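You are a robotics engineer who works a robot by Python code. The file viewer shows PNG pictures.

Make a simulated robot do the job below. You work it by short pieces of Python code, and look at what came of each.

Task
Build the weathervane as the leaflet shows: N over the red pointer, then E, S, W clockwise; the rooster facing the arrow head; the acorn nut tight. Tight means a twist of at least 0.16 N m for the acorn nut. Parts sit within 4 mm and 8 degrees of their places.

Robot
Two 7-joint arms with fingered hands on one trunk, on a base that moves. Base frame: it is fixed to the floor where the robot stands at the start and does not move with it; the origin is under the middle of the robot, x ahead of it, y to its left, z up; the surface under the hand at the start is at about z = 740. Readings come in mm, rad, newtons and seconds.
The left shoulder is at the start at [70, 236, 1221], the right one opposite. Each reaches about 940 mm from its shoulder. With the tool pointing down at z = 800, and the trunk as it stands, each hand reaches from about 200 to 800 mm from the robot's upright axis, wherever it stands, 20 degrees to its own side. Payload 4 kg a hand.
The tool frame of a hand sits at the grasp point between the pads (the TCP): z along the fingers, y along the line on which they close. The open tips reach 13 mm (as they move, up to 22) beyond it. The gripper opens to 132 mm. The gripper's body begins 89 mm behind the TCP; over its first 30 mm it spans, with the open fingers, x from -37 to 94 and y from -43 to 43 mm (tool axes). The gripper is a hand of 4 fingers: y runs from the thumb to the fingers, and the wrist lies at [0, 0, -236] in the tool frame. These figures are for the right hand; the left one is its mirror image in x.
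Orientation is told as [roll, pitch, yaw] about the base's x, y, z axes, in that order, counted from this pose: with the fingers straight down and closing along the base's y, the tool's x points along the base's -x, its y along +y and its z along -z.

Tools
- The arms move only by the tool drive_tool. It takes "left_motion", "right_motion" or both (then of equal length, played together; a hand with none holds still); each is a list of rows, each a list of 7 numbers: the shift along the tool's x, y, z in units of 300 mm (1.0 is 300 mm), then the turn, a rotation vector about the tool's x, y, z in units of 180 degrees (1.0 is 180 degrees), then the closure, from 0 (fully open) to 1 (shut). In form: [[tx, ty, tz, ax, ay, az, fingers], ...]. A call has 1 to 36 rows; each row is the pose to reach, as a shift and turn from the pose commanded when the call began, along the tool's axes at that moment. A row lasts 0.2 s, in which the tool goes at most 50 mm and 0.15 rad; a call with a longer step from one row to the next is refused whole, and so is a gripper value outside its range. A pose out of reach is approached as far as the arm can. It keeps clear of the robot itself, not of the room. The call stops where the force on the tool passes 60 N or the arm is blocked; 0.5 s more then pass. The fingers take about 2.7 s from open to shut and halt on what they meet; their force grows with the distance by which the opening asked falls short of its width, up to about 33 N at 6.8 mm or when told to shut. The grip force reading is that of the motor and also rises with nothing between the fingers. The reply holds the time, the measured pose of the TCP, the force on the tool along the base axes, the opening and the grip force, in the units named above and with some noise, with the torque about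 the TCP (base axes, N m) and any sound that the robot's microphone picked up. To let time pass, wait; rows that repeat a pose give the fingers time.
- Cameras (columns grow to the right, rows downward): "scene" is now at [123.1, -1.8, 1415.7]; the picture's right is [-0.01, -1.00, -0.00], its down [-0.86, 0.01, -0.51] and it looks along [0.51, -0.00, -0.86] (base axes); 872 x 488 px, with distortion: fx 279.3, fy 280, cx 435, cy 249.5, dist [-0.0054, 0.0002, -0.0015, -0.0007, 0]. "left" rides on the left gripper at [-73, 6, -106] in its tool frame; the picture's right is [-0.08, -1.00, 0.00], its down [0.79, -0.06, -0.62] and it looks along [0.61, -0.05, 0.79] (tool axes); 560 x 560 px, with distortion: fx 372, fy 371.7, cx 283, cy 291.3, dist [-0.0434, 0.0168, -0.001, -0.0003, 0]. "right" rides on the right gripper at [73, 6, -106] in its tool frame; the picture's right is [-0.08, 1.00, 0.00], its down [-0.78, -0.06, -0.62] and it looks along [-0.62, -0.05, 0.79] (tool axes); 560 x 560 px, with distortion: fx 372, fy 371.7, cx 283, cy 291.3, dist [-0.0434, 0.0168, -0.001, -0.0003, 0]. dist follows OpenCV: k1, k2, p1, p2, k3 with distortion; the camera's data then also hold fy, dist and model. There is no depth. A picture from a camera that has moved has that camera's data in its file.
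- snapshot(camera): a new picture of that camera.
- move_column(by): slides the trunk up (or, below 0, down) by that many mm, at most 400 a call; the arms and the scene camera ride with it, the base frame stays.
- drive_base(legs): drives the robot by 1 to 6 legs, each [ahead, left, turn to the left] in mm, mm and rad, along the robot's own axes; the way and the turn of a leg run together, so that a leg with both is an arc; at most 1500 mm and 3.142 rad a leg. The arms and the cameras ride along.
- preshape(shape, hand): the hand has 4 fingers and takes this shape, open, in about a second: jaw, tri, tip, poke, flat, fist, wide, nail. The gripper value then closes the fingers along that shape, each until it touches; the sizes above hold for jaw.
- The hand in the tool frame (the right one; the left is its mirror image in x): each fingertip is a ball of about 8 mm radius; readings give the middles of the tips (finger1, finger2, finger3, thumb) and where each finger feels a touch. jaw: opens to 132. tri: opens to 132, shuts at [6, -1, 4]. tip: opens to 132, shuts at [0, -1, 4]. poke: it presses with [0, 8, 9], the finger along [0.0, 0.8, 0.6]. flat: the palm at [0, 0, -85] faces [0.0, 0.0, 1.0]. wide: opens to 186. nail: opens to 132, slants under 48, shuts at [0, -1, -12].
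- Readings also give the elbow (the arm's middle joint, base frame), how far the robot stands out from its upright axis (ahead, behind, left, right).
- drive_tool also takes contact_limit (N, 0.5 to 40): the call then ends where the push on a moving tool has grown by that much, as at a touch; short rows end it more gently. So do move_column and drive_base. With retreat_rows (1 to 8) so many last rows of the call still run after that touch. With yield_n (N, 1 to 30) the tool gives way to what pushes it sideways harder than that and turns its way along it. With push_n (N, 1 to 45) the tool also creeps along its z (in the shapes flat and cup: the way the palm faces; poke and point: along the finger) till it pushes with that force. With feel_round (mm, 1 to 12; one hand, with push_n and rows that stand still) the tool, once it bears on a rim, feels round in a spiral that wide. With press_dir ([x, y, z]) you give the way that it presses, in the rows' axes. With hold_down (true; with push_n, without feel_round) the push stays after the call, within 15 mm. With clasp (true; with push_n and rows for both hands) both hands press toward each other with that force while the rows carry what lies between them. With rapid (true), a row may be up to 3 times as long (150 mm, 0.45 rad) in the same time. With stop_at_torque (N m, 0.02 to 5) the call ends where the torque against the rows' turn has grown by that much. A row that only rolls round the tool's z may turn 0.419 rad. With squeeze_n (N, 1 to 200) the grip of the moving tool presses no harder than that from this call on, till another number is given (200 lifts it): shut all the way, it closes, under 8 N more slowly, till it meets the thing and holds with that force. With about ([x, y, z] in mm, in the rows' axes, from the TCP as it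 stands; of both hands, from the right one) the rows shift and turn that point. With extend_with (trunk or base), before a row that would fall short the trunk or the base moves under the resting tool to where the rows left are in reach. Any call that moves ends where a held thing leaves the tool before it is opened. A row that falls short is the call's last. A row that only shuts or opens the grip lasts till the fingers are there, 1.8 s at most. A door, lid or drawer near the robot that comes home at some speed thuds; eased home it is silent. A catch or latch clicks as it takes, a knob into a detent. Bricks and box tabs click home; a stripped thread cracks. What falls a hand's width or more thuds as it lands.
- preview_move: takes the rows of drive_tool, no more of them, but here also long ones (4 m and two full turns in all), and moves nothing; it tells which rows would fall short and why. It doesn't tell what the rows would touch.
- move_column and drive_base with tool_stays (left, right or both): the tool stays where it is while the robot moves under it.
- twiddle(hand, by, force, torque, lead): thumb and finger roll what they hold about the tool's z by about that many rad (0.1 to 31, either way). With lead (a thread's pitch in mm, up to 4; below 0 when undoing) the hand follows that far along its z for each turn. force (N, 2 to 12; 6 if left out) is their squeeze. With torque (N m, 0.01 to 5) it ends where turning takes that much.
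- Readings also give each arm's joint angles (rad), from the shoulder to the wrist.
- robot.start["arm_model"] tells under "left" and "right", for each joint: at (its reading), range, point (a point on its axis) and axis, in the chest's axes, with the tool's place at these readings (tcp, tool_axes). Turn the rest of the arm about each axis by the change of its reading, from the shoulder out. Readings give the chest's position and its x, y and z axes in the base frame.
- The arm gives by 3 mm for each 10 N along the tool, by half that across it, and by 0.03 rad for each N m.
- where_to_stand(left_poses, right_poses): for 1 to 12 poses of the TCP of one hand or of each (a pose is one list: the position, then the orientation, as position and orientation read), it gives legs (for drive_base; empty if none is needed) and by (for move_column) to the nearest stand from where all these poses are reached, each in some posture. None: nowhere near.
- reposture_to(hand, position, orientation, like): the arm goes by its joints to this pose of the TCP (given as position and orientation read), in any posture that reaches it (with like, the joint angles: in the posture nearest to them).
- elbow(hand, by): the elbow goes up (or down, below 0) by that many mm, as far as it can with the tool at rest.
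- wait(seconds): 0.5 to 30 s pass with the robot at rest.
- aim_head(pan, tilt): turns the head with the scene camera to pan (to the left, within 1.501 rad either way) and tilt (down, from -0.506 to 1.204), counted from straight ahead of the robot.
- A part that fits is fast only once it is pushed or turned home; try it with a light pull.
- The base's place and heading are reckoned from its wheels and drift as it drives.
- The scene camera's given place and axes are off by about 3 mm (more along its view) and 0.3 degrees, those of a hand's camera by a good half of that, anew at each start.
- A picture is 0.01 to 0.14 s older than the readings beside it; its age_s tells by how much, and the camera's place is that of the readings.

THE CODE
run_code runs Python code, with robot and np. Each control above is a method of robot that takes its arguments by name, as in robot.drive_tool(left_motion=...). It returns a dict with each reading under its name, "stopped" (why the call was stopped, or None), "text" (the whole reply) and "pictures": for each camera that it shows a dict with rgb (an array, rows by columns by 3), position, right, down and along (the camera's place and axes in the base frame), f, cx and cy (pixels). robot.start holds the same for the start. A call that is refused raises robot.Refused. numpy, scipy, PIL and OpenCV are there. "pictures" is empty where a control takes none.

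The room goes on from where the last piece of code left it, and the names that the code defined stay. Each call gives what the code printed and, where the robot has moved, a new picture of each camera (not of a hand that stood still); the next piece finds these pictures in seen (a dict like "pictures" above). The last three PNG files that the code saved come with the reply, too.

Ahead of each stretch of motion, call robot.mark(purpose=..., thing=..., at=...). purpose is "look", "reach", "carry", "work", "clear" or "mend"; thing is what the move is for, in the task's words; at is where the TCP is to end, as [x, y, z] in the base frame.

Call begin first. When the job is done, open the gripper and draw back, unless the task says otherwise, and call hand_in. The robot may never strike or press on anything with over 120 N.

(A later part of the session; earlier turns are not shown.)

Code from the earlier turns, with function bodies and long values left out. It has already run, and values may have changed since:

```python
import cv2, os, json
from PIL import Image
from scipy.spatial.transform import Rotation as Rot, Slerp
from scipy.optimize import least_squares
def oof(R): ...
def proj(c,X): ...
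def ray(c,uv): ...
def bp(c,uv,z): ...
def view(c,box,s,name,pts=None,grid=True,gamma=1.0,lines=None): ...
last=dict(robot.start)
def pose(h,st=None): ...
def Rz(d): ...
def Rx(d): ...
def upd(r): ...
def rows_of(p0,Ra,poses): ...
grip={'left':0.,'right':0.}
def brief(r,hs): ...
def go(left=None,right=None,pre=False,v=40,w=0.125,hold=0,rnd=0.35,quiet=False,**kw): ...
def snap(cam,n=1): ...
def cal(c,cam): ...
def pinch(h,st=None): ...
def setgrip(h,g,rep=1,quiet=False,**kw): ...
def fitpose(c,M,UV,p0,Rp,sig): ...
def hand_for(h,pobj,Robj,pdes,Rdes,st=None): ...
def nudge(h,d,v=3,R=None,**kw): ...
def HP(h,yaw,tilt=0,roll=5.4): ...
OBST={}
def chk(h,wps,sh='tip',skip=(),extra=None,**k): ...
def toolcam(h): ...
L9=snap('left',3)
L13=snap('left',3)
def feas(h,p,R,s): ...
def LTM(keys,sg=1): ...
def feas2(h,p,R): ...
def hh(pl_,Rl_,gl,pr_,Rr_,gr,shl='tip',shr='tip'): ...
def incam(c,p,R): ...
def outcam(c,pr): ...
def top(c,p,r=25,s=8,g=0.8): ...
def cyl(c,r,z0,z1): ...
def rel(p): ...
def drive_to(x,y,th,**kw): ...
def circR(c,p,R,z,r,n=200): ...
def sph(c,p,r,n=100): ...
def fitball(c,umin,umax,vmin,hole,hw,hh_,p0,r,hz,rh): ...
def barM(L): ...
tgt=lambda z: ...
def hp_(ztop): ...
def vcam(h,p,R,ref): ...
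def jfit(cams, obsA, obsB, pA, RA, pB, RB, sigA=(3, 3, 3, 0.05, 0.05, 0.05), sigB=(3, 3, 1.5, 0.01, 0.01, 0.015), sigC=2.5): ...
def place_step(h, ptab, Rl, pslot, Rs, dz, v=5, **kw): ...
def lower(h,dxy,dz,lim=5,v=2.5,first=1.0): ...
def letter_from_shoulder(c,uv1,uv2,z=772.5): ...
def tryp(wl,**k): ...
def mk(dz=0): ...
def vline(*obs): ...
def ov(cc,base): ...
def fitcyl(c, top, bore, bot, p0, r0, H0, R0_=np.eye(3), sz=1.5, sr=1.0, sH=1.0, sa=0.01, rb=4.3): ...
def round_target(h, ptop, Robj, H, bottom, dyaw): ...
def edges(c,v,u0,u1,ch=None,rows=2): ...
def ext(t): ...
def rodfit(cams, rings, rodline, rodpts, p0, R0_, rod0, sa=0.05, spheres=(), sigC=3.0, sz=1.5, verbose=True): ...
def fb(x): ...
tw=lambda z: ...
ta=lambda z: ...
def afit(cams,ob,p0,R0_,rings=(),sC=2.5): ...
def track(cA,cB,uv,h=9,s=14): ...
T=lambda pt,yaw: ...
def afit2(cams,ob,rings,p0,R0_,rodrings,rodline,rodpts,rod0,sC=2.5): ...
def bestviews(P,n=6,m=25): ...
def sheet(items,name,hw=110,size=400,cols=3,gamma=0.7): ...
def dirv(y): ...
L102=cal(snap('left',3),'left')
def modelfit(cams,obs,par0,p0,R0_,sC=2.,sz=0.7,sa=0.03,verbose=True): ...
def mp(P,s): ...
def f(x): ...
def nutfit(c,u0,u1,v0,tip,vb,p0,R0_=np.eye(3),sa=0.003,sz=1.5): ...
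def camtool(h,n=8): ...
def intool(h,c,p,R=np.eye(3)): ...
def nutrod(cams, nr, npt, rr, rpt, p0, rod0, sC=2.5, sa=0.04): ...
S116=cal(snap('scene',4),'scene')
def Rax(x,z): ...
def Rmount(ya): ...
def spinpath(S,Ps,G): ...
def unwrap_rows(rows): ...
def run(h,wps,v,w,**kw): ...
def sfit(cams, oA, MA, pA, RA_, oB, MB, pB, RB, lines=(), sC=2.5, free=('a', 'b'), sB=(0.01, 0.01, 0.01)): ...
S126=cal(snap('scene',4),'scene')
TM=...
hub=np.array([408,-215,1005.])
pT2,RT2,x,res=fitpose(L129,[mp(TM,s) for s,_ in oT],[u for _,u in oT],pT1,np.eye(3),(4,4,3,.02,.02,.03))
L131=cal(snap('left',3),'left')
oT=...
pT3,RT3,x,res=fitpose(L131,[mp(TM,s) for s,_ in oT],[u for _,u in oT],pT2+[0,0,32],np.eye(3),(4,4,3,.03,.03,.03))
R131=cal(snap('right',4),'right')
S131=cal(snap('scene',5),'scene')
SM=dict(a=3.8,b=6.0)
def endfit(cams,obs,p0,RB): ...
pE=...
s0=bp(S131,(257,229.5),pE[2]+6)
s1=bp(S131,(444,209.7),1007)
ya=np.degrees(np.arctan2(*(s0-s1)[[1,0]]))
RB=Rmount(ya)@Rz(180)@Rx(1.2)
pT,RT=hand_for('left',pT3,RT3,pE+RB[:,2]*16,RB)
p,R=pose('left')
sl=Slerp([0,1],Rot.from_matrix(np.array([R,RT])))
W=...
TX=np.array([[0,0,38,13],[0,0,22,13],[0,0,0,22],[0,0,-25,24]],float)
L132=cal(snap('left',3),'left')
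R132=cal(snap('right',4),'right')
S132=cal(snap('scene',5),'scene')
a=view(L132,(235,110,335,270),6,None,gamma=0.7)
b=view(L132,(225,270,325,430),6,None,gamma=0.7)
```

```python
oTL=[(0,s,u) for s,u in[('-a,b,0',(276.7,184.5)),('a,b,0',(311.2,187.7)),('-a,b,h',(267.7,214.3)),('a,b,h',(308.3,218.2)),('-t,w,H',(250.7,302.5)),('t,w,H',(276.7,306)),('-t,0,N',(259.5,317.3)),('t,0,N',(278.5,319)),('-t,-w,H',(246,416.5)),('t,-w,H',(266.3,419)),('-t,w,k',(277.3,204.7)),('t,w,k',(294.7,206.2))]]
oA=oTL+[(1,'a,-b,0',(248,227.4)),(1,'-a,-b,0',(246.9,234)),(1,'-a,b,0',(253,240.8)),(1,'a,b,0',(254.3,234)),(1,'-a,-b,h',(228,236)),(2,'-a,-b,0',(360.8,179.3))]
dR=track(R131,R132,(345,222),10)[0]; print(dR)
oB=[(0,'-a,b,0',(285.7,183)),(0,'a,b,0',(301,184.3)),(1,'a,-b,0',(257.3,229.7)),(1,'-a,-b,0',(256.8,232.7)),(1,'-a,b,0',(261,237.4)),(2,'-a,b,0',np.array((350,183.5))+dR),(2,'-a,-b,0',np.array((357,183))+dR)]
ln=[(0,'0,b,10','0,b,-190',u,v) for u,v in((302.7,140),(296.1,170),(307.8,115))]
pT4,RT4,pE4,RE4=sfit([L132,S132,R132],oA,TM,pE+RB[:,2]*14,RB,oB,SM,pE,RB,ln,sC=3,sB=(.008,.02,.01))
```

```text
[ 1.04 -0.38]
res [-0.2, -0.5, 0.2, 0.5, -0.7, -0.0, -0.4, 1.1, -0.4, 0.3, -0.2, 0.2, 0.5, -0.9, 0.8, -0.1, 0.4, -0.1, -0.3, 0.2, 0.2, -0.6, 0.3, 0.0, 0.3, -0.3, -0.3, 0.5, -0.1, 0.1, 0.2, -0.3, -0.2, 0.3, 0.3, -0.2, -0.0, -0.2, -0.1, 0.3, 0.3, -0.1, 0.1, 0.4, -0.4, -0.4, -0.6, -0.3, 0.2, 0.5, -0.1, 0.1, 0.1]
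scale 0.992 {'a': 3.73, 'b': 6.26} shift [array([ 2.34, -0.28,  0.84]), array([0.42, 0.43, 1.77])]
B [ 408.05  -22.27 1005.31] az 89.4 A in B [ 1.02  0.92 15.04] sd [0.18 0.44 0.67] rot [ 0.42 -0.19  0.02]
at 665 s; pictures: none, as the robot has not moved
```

```python
p,R=pose('left'); pn=p+RE4@np.array([-1.0,-0.9,-11])
r=go(left=[(pn,R,1.)],v=4)
L133=cal(snap('left',3),'left'); R133=cal(snap('right',5),'right'); S133=cal(snap('scene',6),'scene')
view(L133,(255,100,335,225),8,'a.png',gamma=0.7); view(R133,(335,160,380,205),18,'b.png',gamma=0.8); view(S133,(215,215,285,255),14,'c.png',gamma=0.6)
```

```text
left p [ 408.3   29.  1007.7] o [10.2  88.58 93.91] F [0.1, -0.2, -0.8] T [0.03, 0.0, -0.01] w 2.7 g 15.1 q [ 1.64  1.62 -2.12  1.66 -0.37  1.48 -0.85]
  | left_touch: [-, [0.3, 2.4, 3.4], -, [0.2, -4.4, 4.2]]
  | left joints allow a turn about the tool's z of: [2.443, -4.014]
  | stops so far: 1
at 666 s; pictures: scene, left, a.png, b.png, c.png
```

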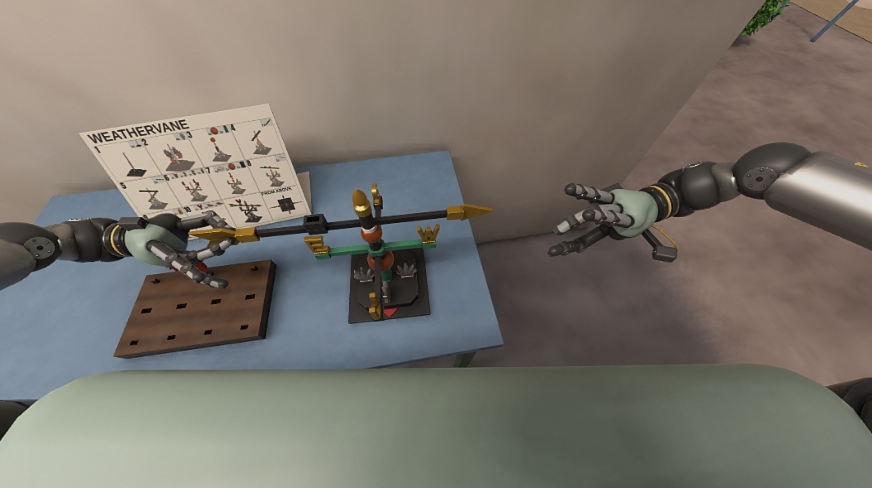

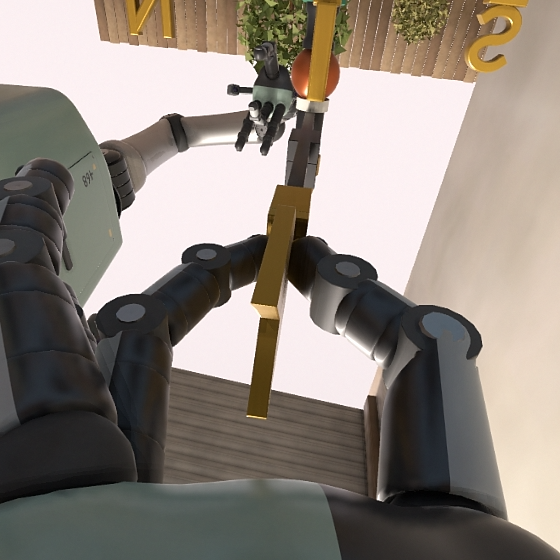

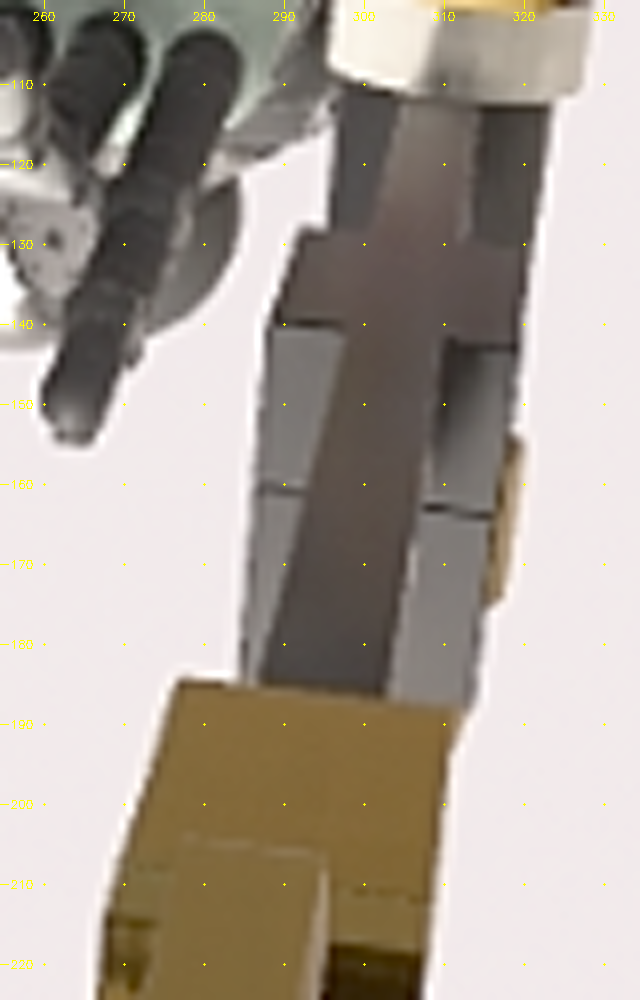

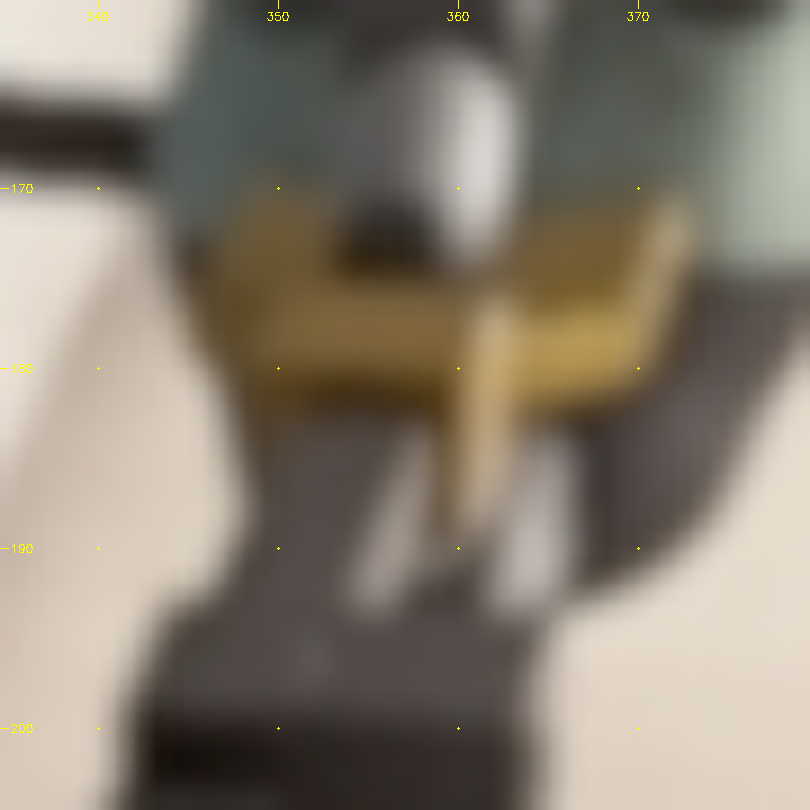

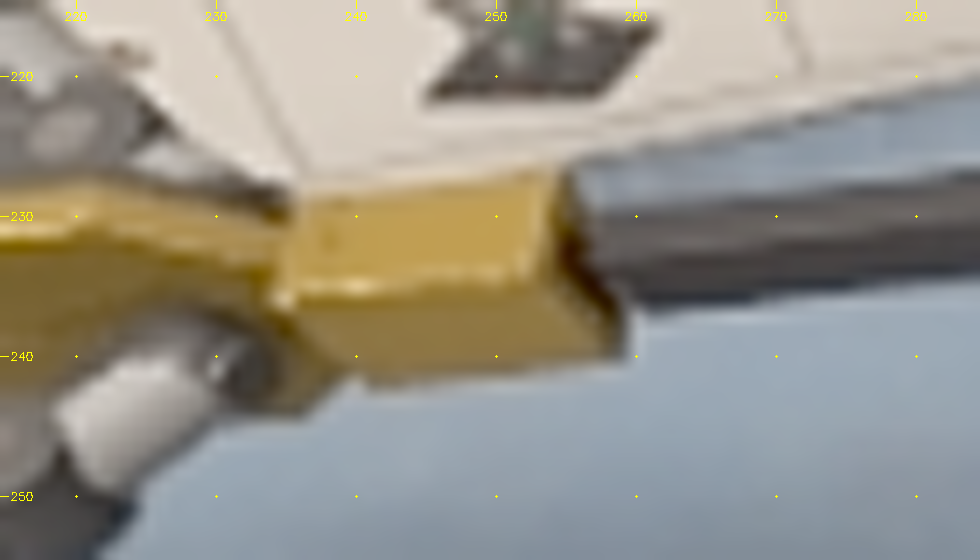

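```python
def onplane(c,uv,p0,n): d=ray(c,uv); return c['position']+d*((p0-c['position'])@n)/(d@n)
sk=[RE4.T@(onplane(L132,uv,pE4+RE4[:,1]*6.26,RE4[:,1])-pE4) for uv in((288.3,137),(318.3,139.8))]; print(sk)
print(track(S132,S133,(315,222),10),track(R132,R133,(352,205),8))
oA=oTL+[(1,'a,-b,0',(254.6,226.8)),(1,'-a,-b,0',(252.8,233.7)),(1,'-a,b,0',(259.3,240.3)),(1,'-a,-b,h',(234,235.7)),(2,'-a,-b,0',(360.6,180))]
oB3=[o for o in oB if o[0]>0]+[(0,'%f,b,%f'%(s[0],s[2]),uv) for s,uv in zip(sk,((288.3,139.7),(319.3,143)))]
ln=[(0,'0,b,10','0,b,-190',u,v) for u,v in((294.75,185),(303.75,143),(308.75,115))]
pT5,RT5,pE5,RE5=sfit([L133,S133,R133],oA,TM,pT4+pose('left')[0]-p,RT4,oB3,dict(a=3.73,b=6.26),pE4,RE4,ln,sC=3,sB=(.008,.02,.01))
```

```text
[array([ -9.66,   6.26, -80.25]), array([ 10.2 ,   6.26, -81.85])]
(array([-0.02, -0.18]), np.float32(0.9934661)) (array([-0.06,  0.05]), np.float32(0.9684616))
res [-0.2, -0.5, 0.2, 0.5, -0.7, -0.0, -0.4, 1.1, -0.4, 0.3, -0.2, 0.2, 0.4, -0.9, 0.8, -0.1, 0.4, -0.1, -0.4, 0.2, 0.2, -0.6, 0.3, -0.0, -0.1, -0.2, 0.1, 0.3, -0.3, 0.1, 0.2, 0.2, 0.4, -0.0, 0.3, -0.1, 0.1, 0.3, -0.4, -0.4, -0.6, -0.4, 0.2, 0.4, 0.0, 0.3, 0.3, -0.1, 0.0, -0.5, 0.1]
scale 0.992 {'a': 3.63, 'b': 6.35} shift [array([ 1.87, -0.53,  1.53]), array([0.28, 0.47, 1.69])]
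B [ 407.9   -22.65 1005.38] az 89.5 A in B [0.12 0.16 4.02] sd [0.24 0.56 0.69] rot [ 0.23 -0.18  0.17]
at 666 s; pictures: none, as the robot has not moved
```

```python
robot.mark(purpose='work',thing='arrow tail',at=[408,1,1007])
p,R=pose('left'); p1=p+RE5@np.array([-0.1,-0.1,-1.5]); p2=p+RE5@np.array([-0.1,-0.1,-31.5])
r=go(left=[(p1,R,1.),(p2,R,1.)],v=1.8,rnd=0.1,contact_limit=4)
print('moved',RE5.T@(pose('left')[0]-p))
L134=cal(snap('left',3),'left'); S134=cal(snap('scene',5),'scene')
view(L134,(235,100,345,430),3,'a.png',gamma=0.7); view(S134,(205,180,505,270),3.8,'c.png',gamma=0.6)
print(track(L133,L134,(264,304),14),track(L133,L134,(282,192),10))
```

```text
left p [ 409.    -0.1 1006.6] o [11.97 88.69 95.8 ] F [-0.2, 1.3, 0.0] T [0.02, 0.03, -0.01] w 2.8 g 15.2 q [ 1.66  1.62 -2.19  1.74 -0.19  1.4  -0.71]
STOPPED stopped in row 20 (left hand): the force on the tool changed by as much as was asked; the commanded pose now lies on the row's line, as far along as the tool got
  | left_touch: [-, [0.0, 2.2, 3.5], -, [-0.4, -5.0, 3.1]]
  | left joints allow a turn about the tool's z of: [2.269, -3.84]
  | stops so far: 1
  | stopped in row 20 (left hand): the force on the tool changed by as much as was asked; the commanded pose now lies on the row's line, as far along as the tool got
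moved [  0.94   0.41 -29.11]
(array([ 0.57, -2.17]), np.float32(0.95241356)) (array([-0.33,  0.91]), np.float32(0.9245467))
at 671 s; pictures: scene, left, a.png, c.png
```

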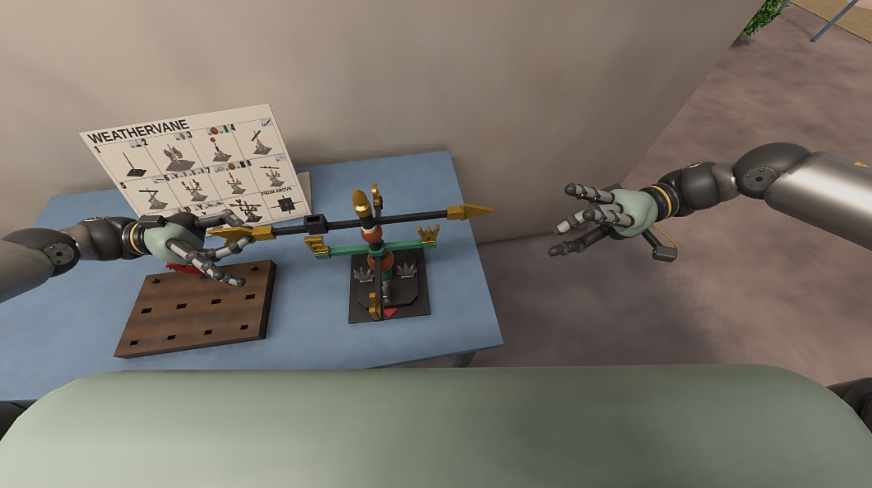

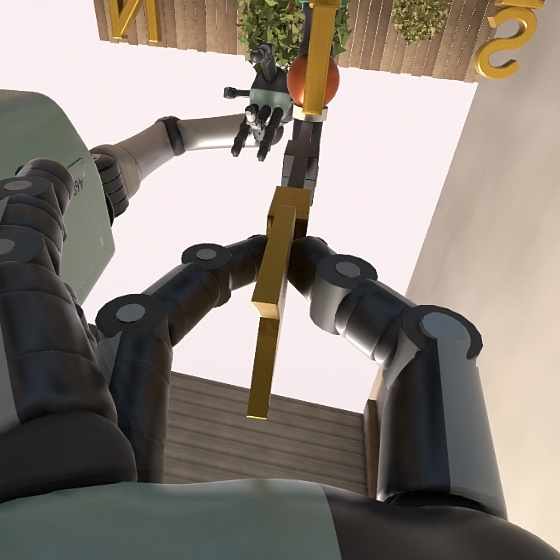

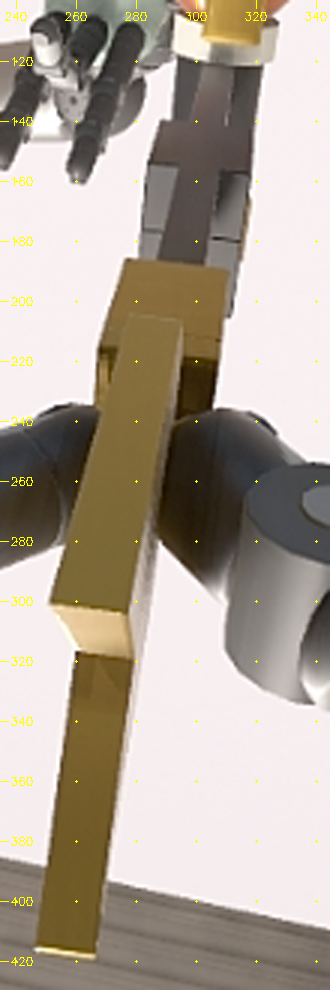

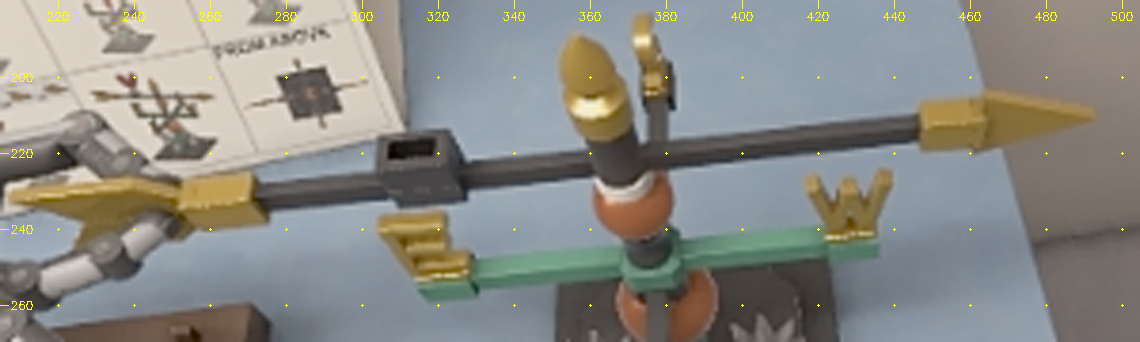

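```python
p,R=pose('left'); c0=p-RE5[:,2]*(189-24+49); print(c0)
D=Rz(-1.9)@Rx(-2.3)
r=go(left=[(c0+D@(p-c0),D@R,1.)],v=2.5,contact_limit=3.5); print(pose('left')[0]-p)
L135=cal(snap('left',3),'left'); S135=cal(snap('scene',5),'scene')
view(S135,(205,180,505,270),3.8,'c.png',gamma=0.6)
print(track(L134,L135,(264,302),14),track(L134,L135,(282,192),10))
r=upd(robot.snapshot(camera='left'))
view(L102,(415,165,545,225),8,'ro.png',gamma=0.7)
```

```text
[ 407.26 -214.03 1001.48]
left p [ 415.6    1.8 1001.9] o [-174.98   89.04  -92.93] F [0.0, 1.1, -0.4] T [0.03, 0.02, 0.0] w 2.8 g 14.8 q [ 1.58  1.54 -2.26  1.67  0.3   1.45 -0.38]
  | left_touch: [-, [-0.3, 1.7, 3.6], -, [-0.1, -3.3, 3.5]]
  | left joints allow a turn about the tool's z of: [3.316, -3.491]
  | stops so far: 1
[ 6.6  1.9 -4.7]
(array([0. , 1.4]), np.float32(0.9764212)) (array([-0.03, -0.18]), np.float32(0.99600494))
at 673 s; pictures: scene, left, c.png, ro.png
```

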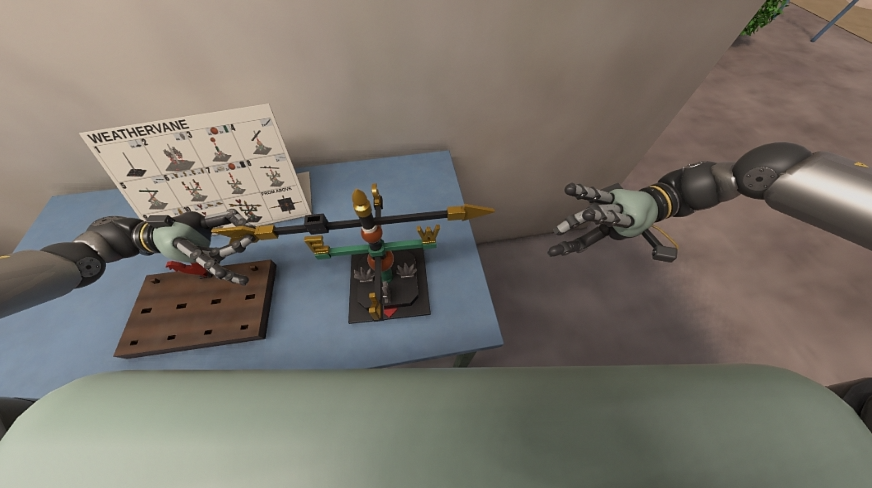

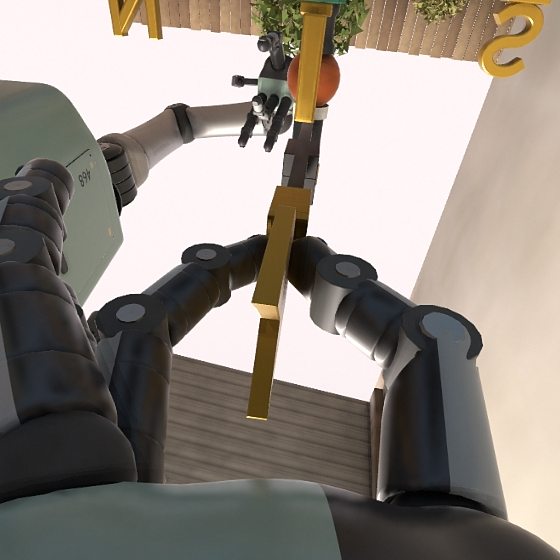

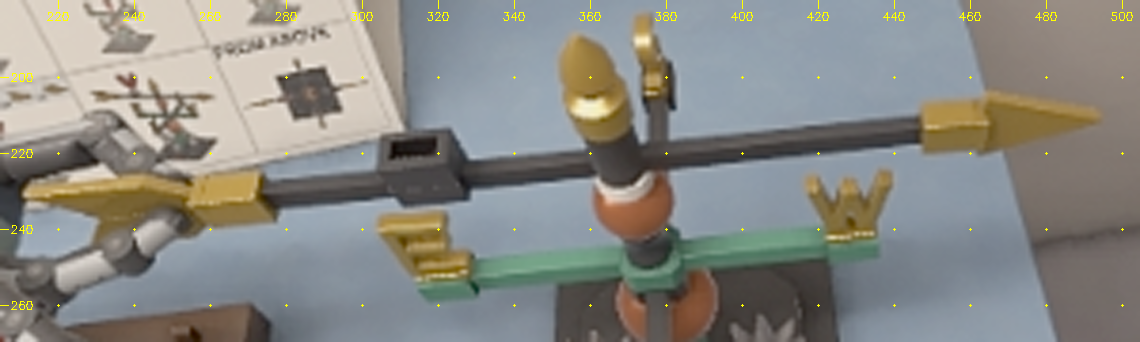

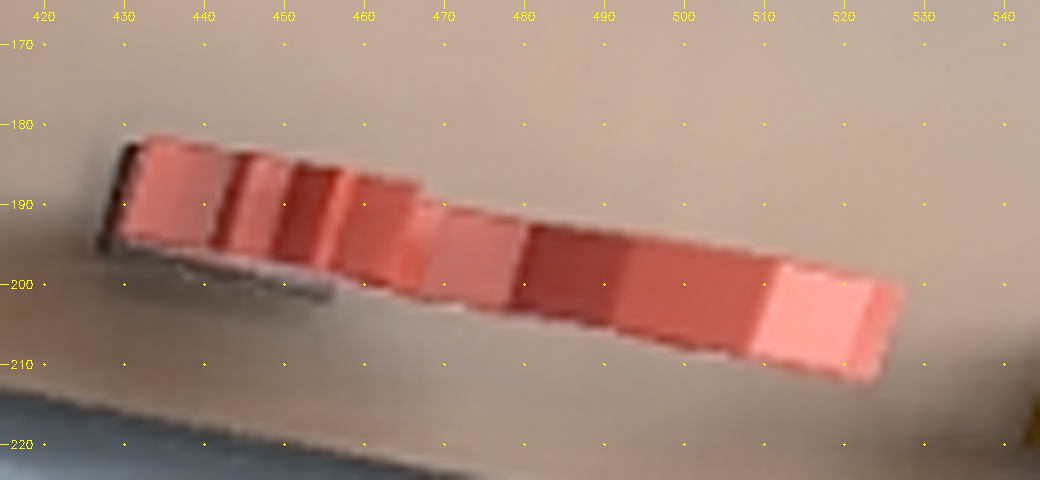

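```python
def rectx(c,x,y0=190,y1=320,z0=755,z1=875,s=6):
    Y,Z=np.meshgrid(np.arange(y1,y0,-1/s),np.arange(z1,z0,-1/s)); P_=np.c_[np.full(Y.size,x),Y.ravel(),Z.ravel()]
    uv=proj(c,P_).astype(np.float32); a=cv2.remap(c['rgb'],uv[:,0].reshape(Y.shape),uv[:,1].reshape(Y.shape),cv2.INTER_CUBIC)
    a=(255*(a/255.)**0.7).astype(np.uint8)
    for y in range(y0,y1+1,10): cv2.putText(a,str(y),(int((y1-y)*s)-12,12),0,0.38,(255,255,0),1)
    for z in range(z0+5,z1,10):
        cv2.putText(a,str(z),(2,int((z1-z)*s)+4),0,0.38,(255,255,0),1)
        for y in range(y0,y1+1,10): cv2.circle(a,(int((y1-y)*s),int((z1-z)*s)),1,(255,255,0),-1)
    return a
Image.fromarray(np.hstack([rectx(S126,475,s=5),rectx(S116,475,s=5)])).save('a.png')
Image.fromarray(np.hstack([rectx(L9,475.5,s=5),rectx(L13,475.5,s=5)])).save('b.png')
print(bp(L102,(432.5,181.3),850),bp(L102,(429.7,194.3),850),bp(L102,(527.7,200),845),bp(L102,(524,212.3),845),bp(L102,(426.5,195.5),775),bp(L102,(456,202),775))
```

```text
[473.48 197.89 850.  ] [483.59 198.56 850.  ] [473.11 281.12 845.  ] [483.13 281.69 845.  ] [484.34 222.86 775.  ] [485.05 253.86 775.  ]
at 673 s; pictures: a.png, b.png
```

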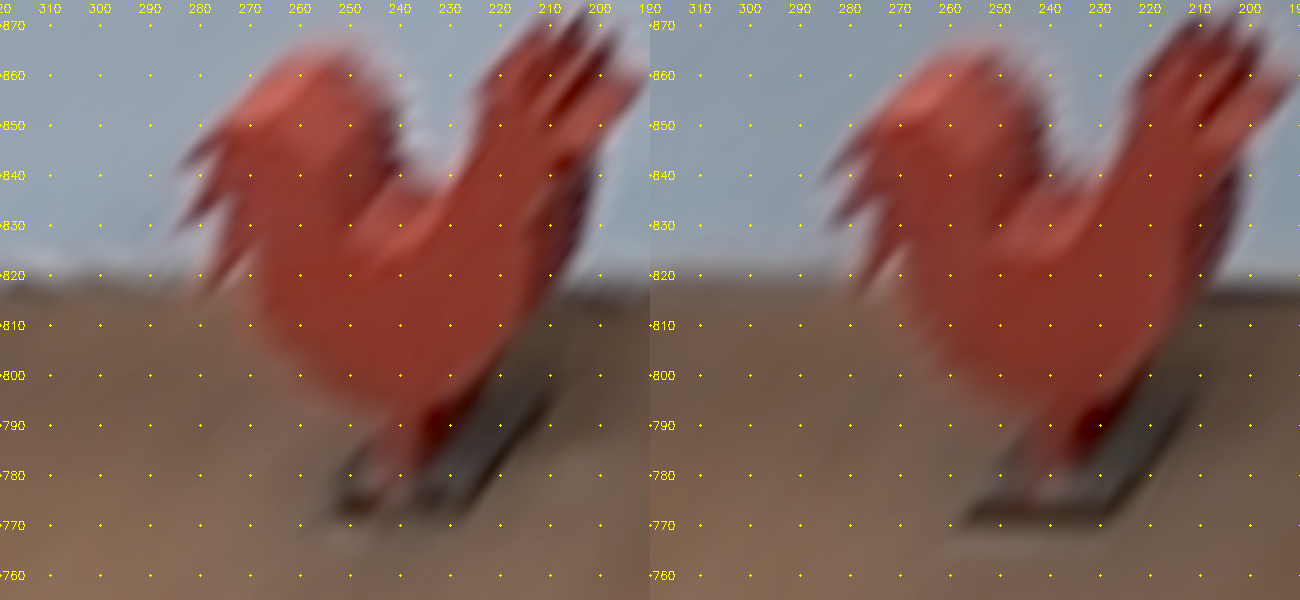

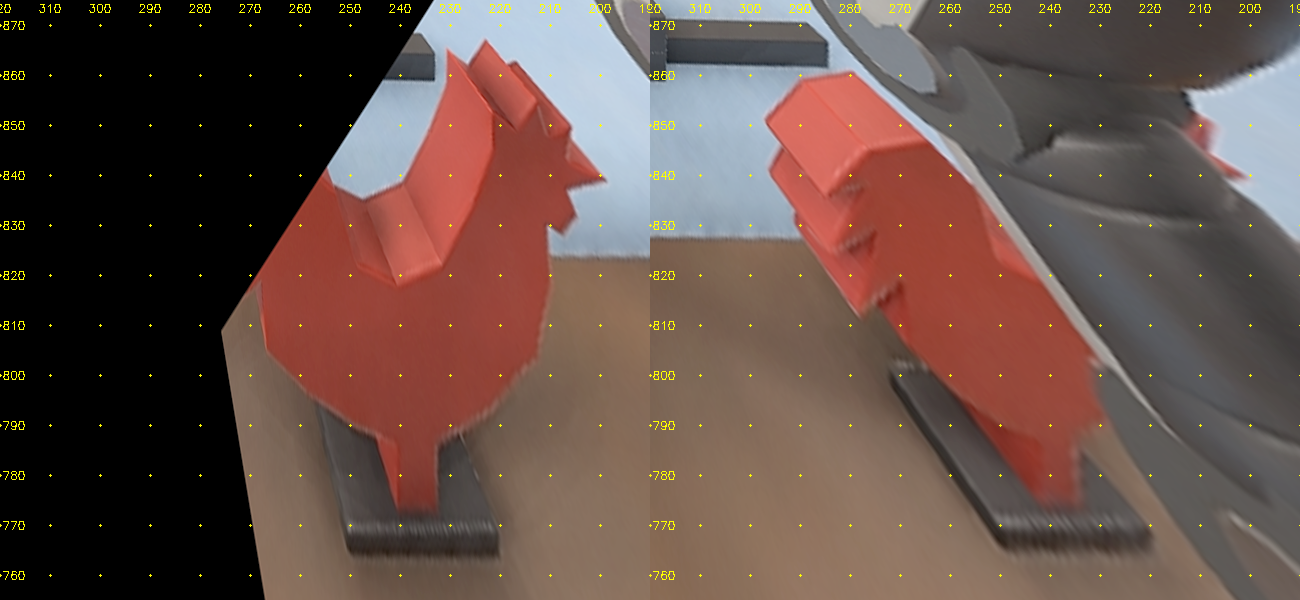

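```python
OBST.pop('tail',None)
OBST['tailP']=np.array([[*(hub+dirv(87.6)*x+[0,0,-4+z]),5] for x in(175,190,205,220,240,258) for z in((-7,7) if x<200 else(-18,0,18))])
p,R=pose('left'); Rt=HP('left',90,0,5.4); sl=Slerp([0,1],Rot.from_matrix(np.array([R,Rt])))
W=[(p+[3,72,0],sl(0.04).as_matrix(),0.55),(np.array([452,175,975.]),sl(0.55).as_matrix(),0.55),(np.array([478,239,882.]),Rt,0.55)]
grip['left']=0.62; chk('left',W,'tip',skip=('leafL','leafN','leafF','leafR')); t=tryp(W,v=30,w=0.125)['text']; grip['left']=1.
if 'every row' in t:
    robot.mark(purpose='clear',thing='arrow tail',at=[float(x) for x in W[0][0]])
    setgrip('left',0.62,quiet=True); print(last['left_width'])
    robot.mark(purpose='reach',thing='rooster',at=[478,239,812])
    r=run('left',W,30,0.125)
    L136=cal(snap('left',3),'left'); S136=cal(snap('scene',5),'scene'); R136=cal(snap('right',3),'right')
    view(L136,(230,60,340,330),4,'a.png',gamma=0.7); view(S136,(205,180,505,270),3.8,'c.png',gamma=0.6)
```

```text
clear {'rooster': (23, 45), 'tailP': (19, 1)}
left hand would fall short: row 4, 5, 6, 7, 8, 9, 10, 11, 12 (row 4: joint 3 at its end (1 is at the shoulder); short by 7.0 mm and 0.035 rad; another posture of the arm reaches the last pose; with extend_with the robot looks for a place from which the rows ar
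at 673 s; pictures: scene
```

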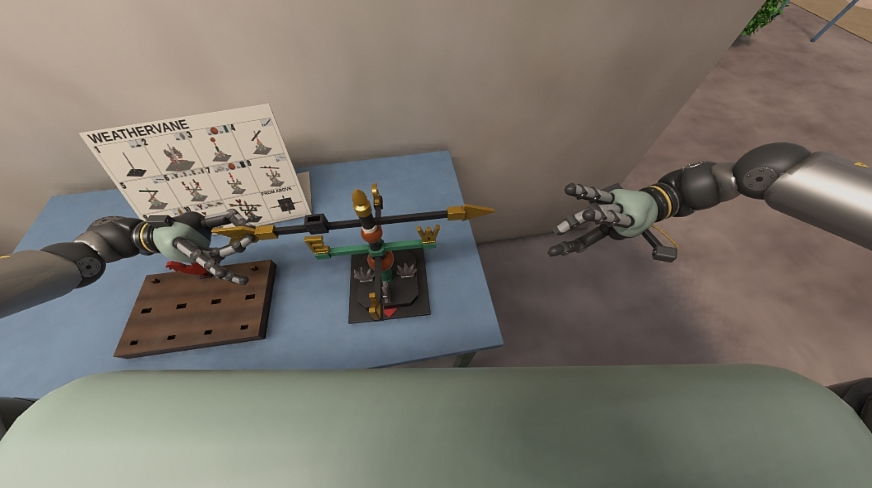

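```python
end=(np.array([478,239,882.]),Rt,0.55)
C={'a':[(p+[3,70,-25],sl(0.0).as_matrix(),0.55),(np.array([452,150,935.]),sl(0.45).as_matrix(),0.55),end],
'b':[(p+[3,70,-25],sl(0.12).as_matrix(),0.55),(np.array([452,130,915.]),sl(0.7).as_matrix(),0.55),end],
'c':[(p+[3,70,-45],sl(0.2).as_matrix(),0.55),(np.array([460,140,900.]),sl(0.85).as_matrix(),0.55),end],
'd':[(p+[3,72,0],sl(0.25).as_matrix(),0.55),(np.array([452,130,940.]),sl(0.9).as_matrix(),0.55),end],
'e':[(p+[3,72,-10],sl(0.0).as_matrix(),0.55),(np.array([470,130,950.]),sl(0.25).as_matrix(),0.55),(np.array([478,190,900.]),sl(0.7).as_matrix(),0.55),end]}
grip['left']=0.62
for k,w in C.items():
    print(k,end=' '); tryp(w+[(np.array([478,239,812.]),Rt,0.7)],v=30,w=0.125); chk('left',w,'tip',skip=('leafL','leafN','leafF','leafR'))
grip['left']=1.
print(last['left_joint angles'],last['left_elbow'])
```

```text
a every row is in reach
clear {'rooster': (23, 47), 'tailP': (19, 0)}
b every row is in reach
clear {'rooster': (21, 39), 'tailP': (19, 0)}
c every row is in reach
clear {'rooster': (21, 41), 'tailP': (19, 0)}
d every row is in reach
clear {'rooster': (23, 48), 'tailP': (19, 1)}
e left hand would fall short: row 9, 10, 11, 12, 13, 14, 15, 16, 17, 18, 19 (row 9: joint 3, 5 at its end (1 is at the shoulder); short by 12.0 mm and 0.122 rad; another posture of the arm reaches the last pose; with extend_with the robot looks for a place from 
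clear {'rooster': (23, 47), 'tailP': (19, 1)}
[1.581, 1.539, -2.258, 1.667, 0.3, 1.454, -0.382] [158.6, 288.8, 1206.5]
at 673 s; pictures: scene
```

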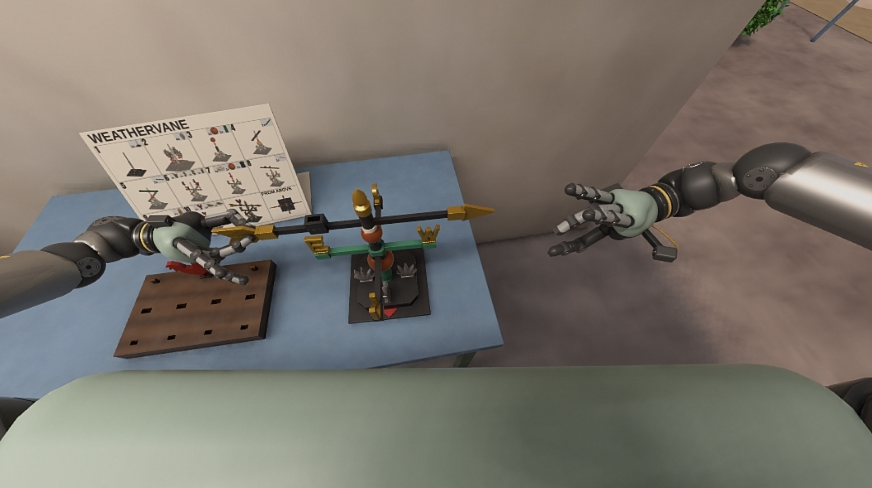

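```python
robot.mark(purpose='clear',thing='arrow tail',at=[float(x) for x in C['b'][0][0]])
setgrip('left',0.6,quiet=True); print(last['left_width'])
robot.mark(purpose='reach',thing='rooster',at=[478,239,812])
r=run('left',C['b'],28,0.12)
L136=cal(snap('left',3),'left'); S136=cal(snap('scene',5),'scene'); R136=cal(snap('right',3),'right')
view(L136,(230,60,340,330),4,'a.png',gamma=0.7); view(S136,(205,180,505,270),3.8,'c.png',gamma=0.6)
```

```text
52.1
left p [478.7 238.5 879.3] o [ 5.39  0.   89.9 ] F [-0.6, 0.2, 0.7] T [-0.04, -0.02, -0.02] w 58.6 g 0.1 q [ 2.1   1.31 -2.36  1.48 -1.4   0.18 -1.31]
  | left joints allow a turn about the tool's z of: [1.745, -4.189]
  | stops so far: 1
at 679 s; pictures: scene, left, a.png, c.png
```

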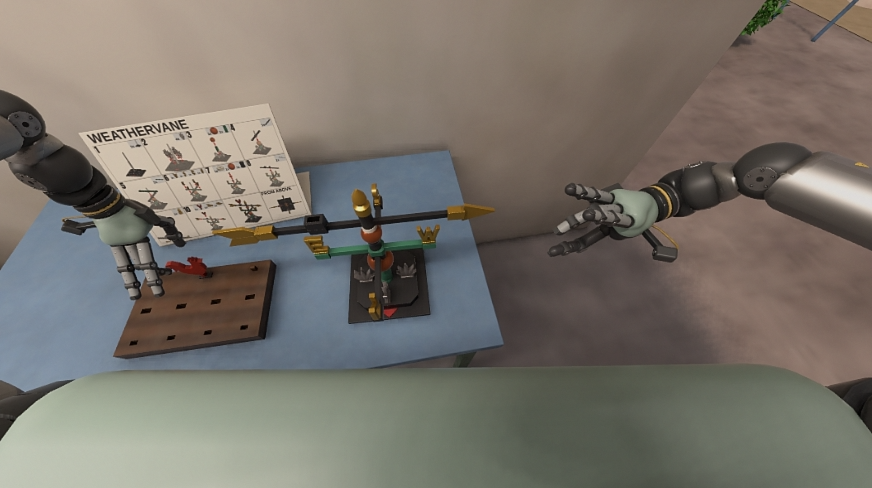

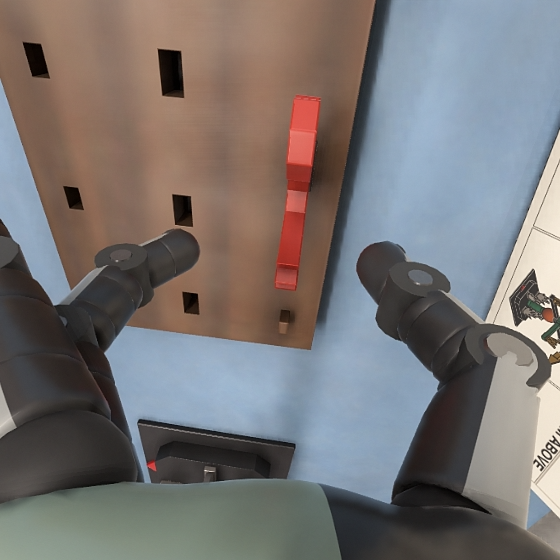

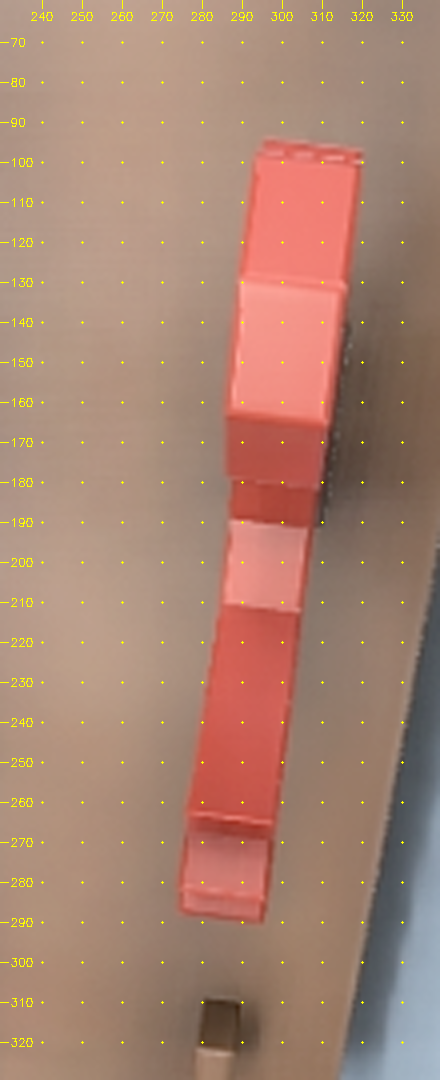

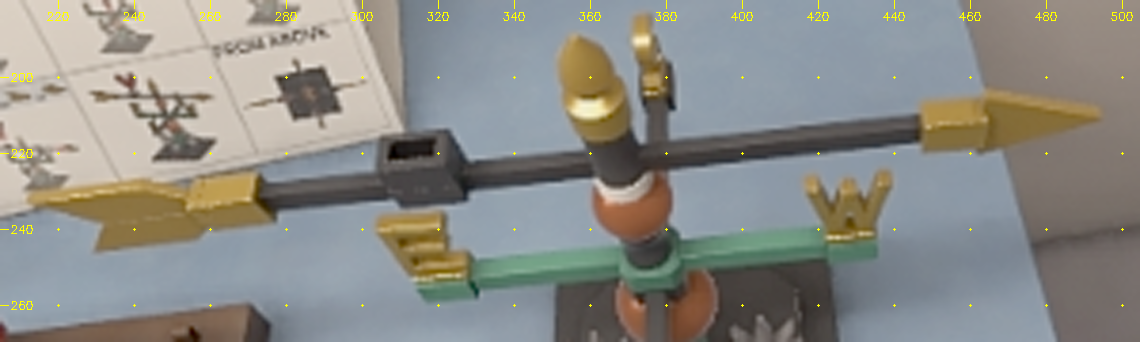

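```python
print([bp(L136,uv,z) for uv,z in(((286.8,189.3),820),((306.3,191),820),((285.3,211),822),((304.5,212.5),822),((289.5,129.3),845),((316,131),845),((286,162),847),((312,164.5),847))])
sock=hub+dirv(87.6)*87; print(sock)
for tl in(0,15,22,30):
    print(tl,feas('left',[479,240,812],HP('left',90,tl,5.4),last),feas('left',[sock[0],sock[1],1064],HP('left',87.6,tl,5.4),last),feas('left',[sock[0],sock[1],1100],HP('left',87.6,tl,5.4),last))
p,R=pose('left')
for tl in(15,22):
    Rk=HP('left',90,tl,5.4); Rp=HP('left',87.6,tl,5.4)
    W=[(np.array([479,241,812.]),Rk,0.7),(np.array([479,241,845.]),Rk,1.),(np.array([490,90,930.]),Rk,1.),(np.array([490,-50,1085.]),Rp,1.),(np.array([sock[0],sock[1],1105.]),Rp,1.),(np.array([sock[0],sock[1],1062.]),Rp,1.)]
    tryp(W,v=30,w=0.12)
```

```text
[array([475.31, 245.66, 820.  ]), array([484.7 , 245.93, 820.  ]), array([475.64, 235.26, 822.  ]), array([485.11, 235.65, 822.  ]), array([475.61, 279.49, 845.  ]), array([485.49, 279.92, 845.  ]), array([475.46, 267.81, 847.  ]), array([485.56, 267.98, 847.  ])]
[ 411.64 -128.08 1005.  ]
0 0.17(j5) 0.24(j5) 0.22(j5)
15 0.20(j5) 0.25(j5) 0.22(j5)
22 0.21(j5) 0.26(j5) 0.24(j5)
30 0.24(j5) 0.29(j5) 0.26(j5)
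every row is in reach
every row is in reach
at 679 s; pictures: scene
```

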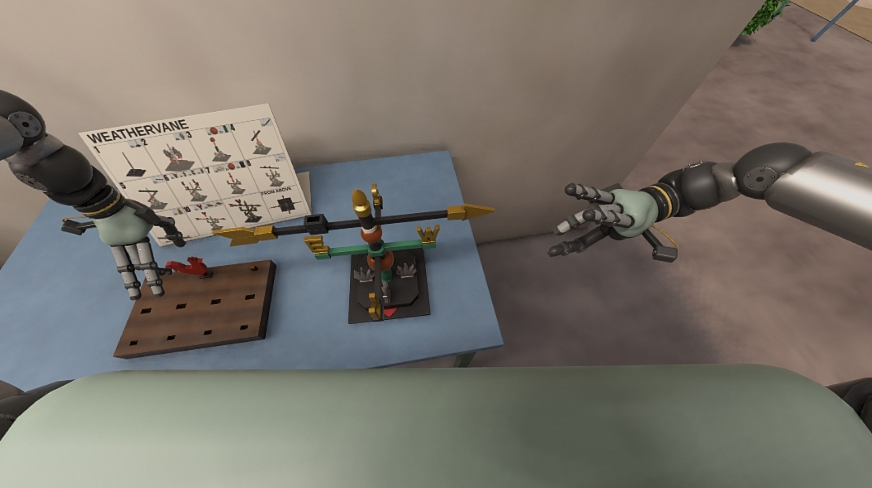

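```python
Rk=HP('left',90.3,22,5.4); pk=np.array([480.3,240.5,807.])-Rk@np.array([0,-1.2,4.2]); print(pk)
W=[(pk+[0,6,30],sl(1).as_matrix() if False else HP('left',90.2,17,5.4),0.6),(pk,Rk,0.68)]
chk('left',W,'tip',skip=('leafL','leafN','leafF','leafR'))
r=run('left',W,15,0.07)
L137=cal(snap('left',3),'left'); view(L137,(200,120,380,420),3.4,'a.png',gamma=0.7); print(pinch('left'))
```

```text
[479.49 242.1  810.98]
clear {'rooster': (13, 11)}
left p [477.3 242.9 813. ] o [ 5.5  21.89 90.36] F [-0.1, -0.2, -0.6] T [0.01, 0.01, 0.04] w 44.0 g 0.0 q [ 1.69  1.24 -2.23  1.07 -1.2   0.67 -1.61]
  | left joints allow a turn about the tool's z of: [1.396, -4.712]
  | stops so far: 1
[477.79 241.54 809.33]
at 681 s; pictures: scene, left, a.png
```

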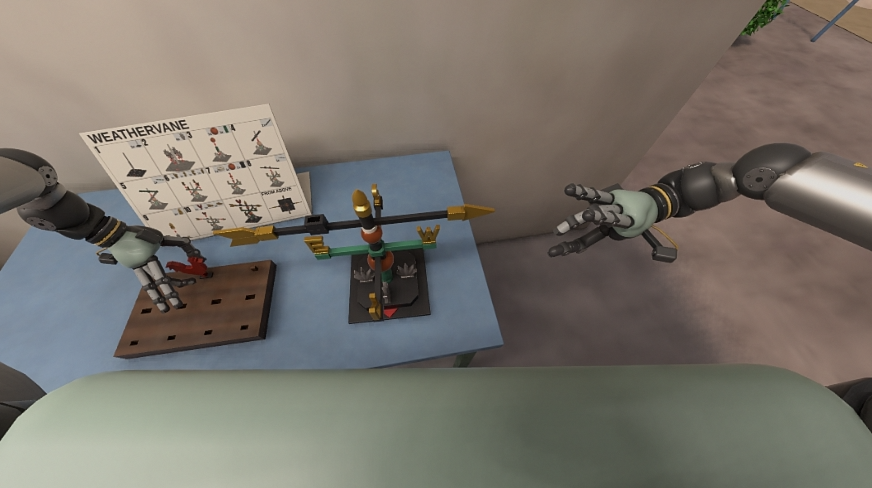

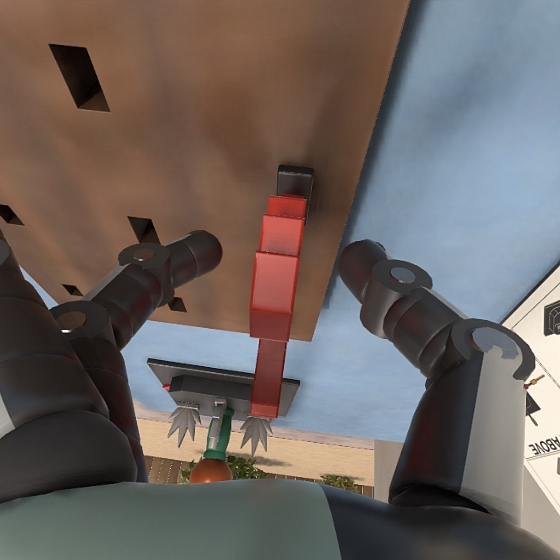

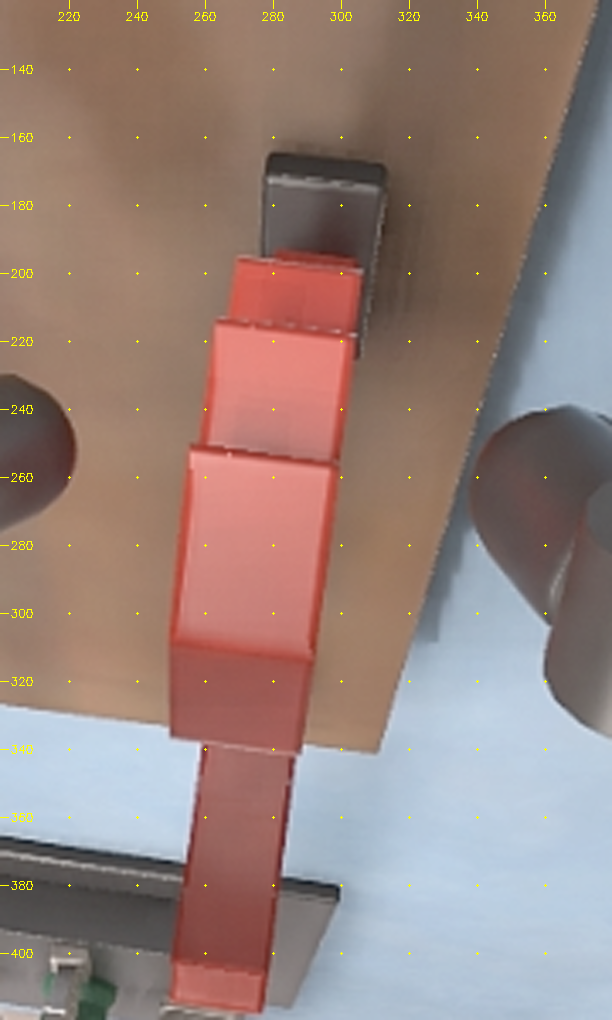

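```python
f0=bp(L137,(278.3,164.7),772); f1=bp(L137,(313.5,168),772); fc=(f0+f1)/2; print(f0,f1,bp(L137,(281,193),775),bp(L137,(304,194.7),775))
p,R=pose('left'); pc=p+R@np.array([0,-1.2,4.2]); tgt=np.array([fc[0],fc[1]-15+1.5,807.]); dd=tgt-pc; print(pc,tgt,dd)
assert np.abs(dd).max()<5
p1=p+dd
rows=rows_of(p,R,[(p+dd*0.6,R,0.73),(p1,R,0.78),(p1,R,1.),(p1,R,1.),(p1,R,1.)])
r=upd(robot.drive_tool(left_motion=rows,squeeze_n=15)); grip['left']=1.; brief(r,['left']); print(r['left_fingertips'])
L138=cal(snap('left',3),'left')
if r['left_grip_force']>10:
    robot.mark(purpose='carry',thing='rooster',at=[411,-126,1064])
    r=nudge('left',[0,0,30],v=5,contact_limit=8); print(r['left_fingertips'])
L139=cal(snap('left',3),'left'); S139=cal(snap('scene',4),'scene')
Image.fromarray(np.hstack([view(c,(225,100,345,430),3.2,None,gamma=0.7) for c in(L138,L139)])).save('a.png')
```

```text
[474.17 255.67 772.  ] [487.85 256.11 772.  ] [476.07 243.86 775.  ] [485.51 244.46 775.  ]
[478.1  241.3  809.01] [481.01 242.39 807.  ] [ 2.91  1.09 -2.01]
left p [482.2 244.9 809.2] o [ 5.5  21.77 90.36] F [-0.1, 0.1, 0.4] T [-0.03, -0.02, -0.03] w 8.1 g 15.1 q [ 1.68  1.23 -2.24  1.05 -1.2   0.68 -1.61]
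  | left_touch: [-, [-0.6, 4.1, 4.5], -, [0.2, -6.1, 3.4]]
  | left joints allow a turn about the tool's z of: [1.396, -4.712]
  | stops so far: 1
[[-22.9, 81.9, 2.1], [0.6, 9.0, 5.3], [23.7, 84.1, 0.8], [-0.6, -12.5, 2.9]]
left p [482.2 245.  839.7] o [ 5.39 21.77 90.36] F [-0.3, 0.6, -2.3] T [0.01, 0.02, 0.0] w 7.3 g 15.1 q [ 1.77  1.25 -2.23  1.07 -1.29  0.65 -1.64]
  | left_touch: [-, [0.1, 3.9, 3.6], -, [0.9, -6.8, 2.9]]
  | left joints allow a turn about the tool's z of: [1.396, -4.712]
  | stops so far: 1
[[-23.6, 77.8, 4.0], [0.6, 9.0, 5.3], [22.7, 76.8, 4.3], [-0.6, -12.5, 2.9]]
at 686 s; pictures: scene, left, a.png
```

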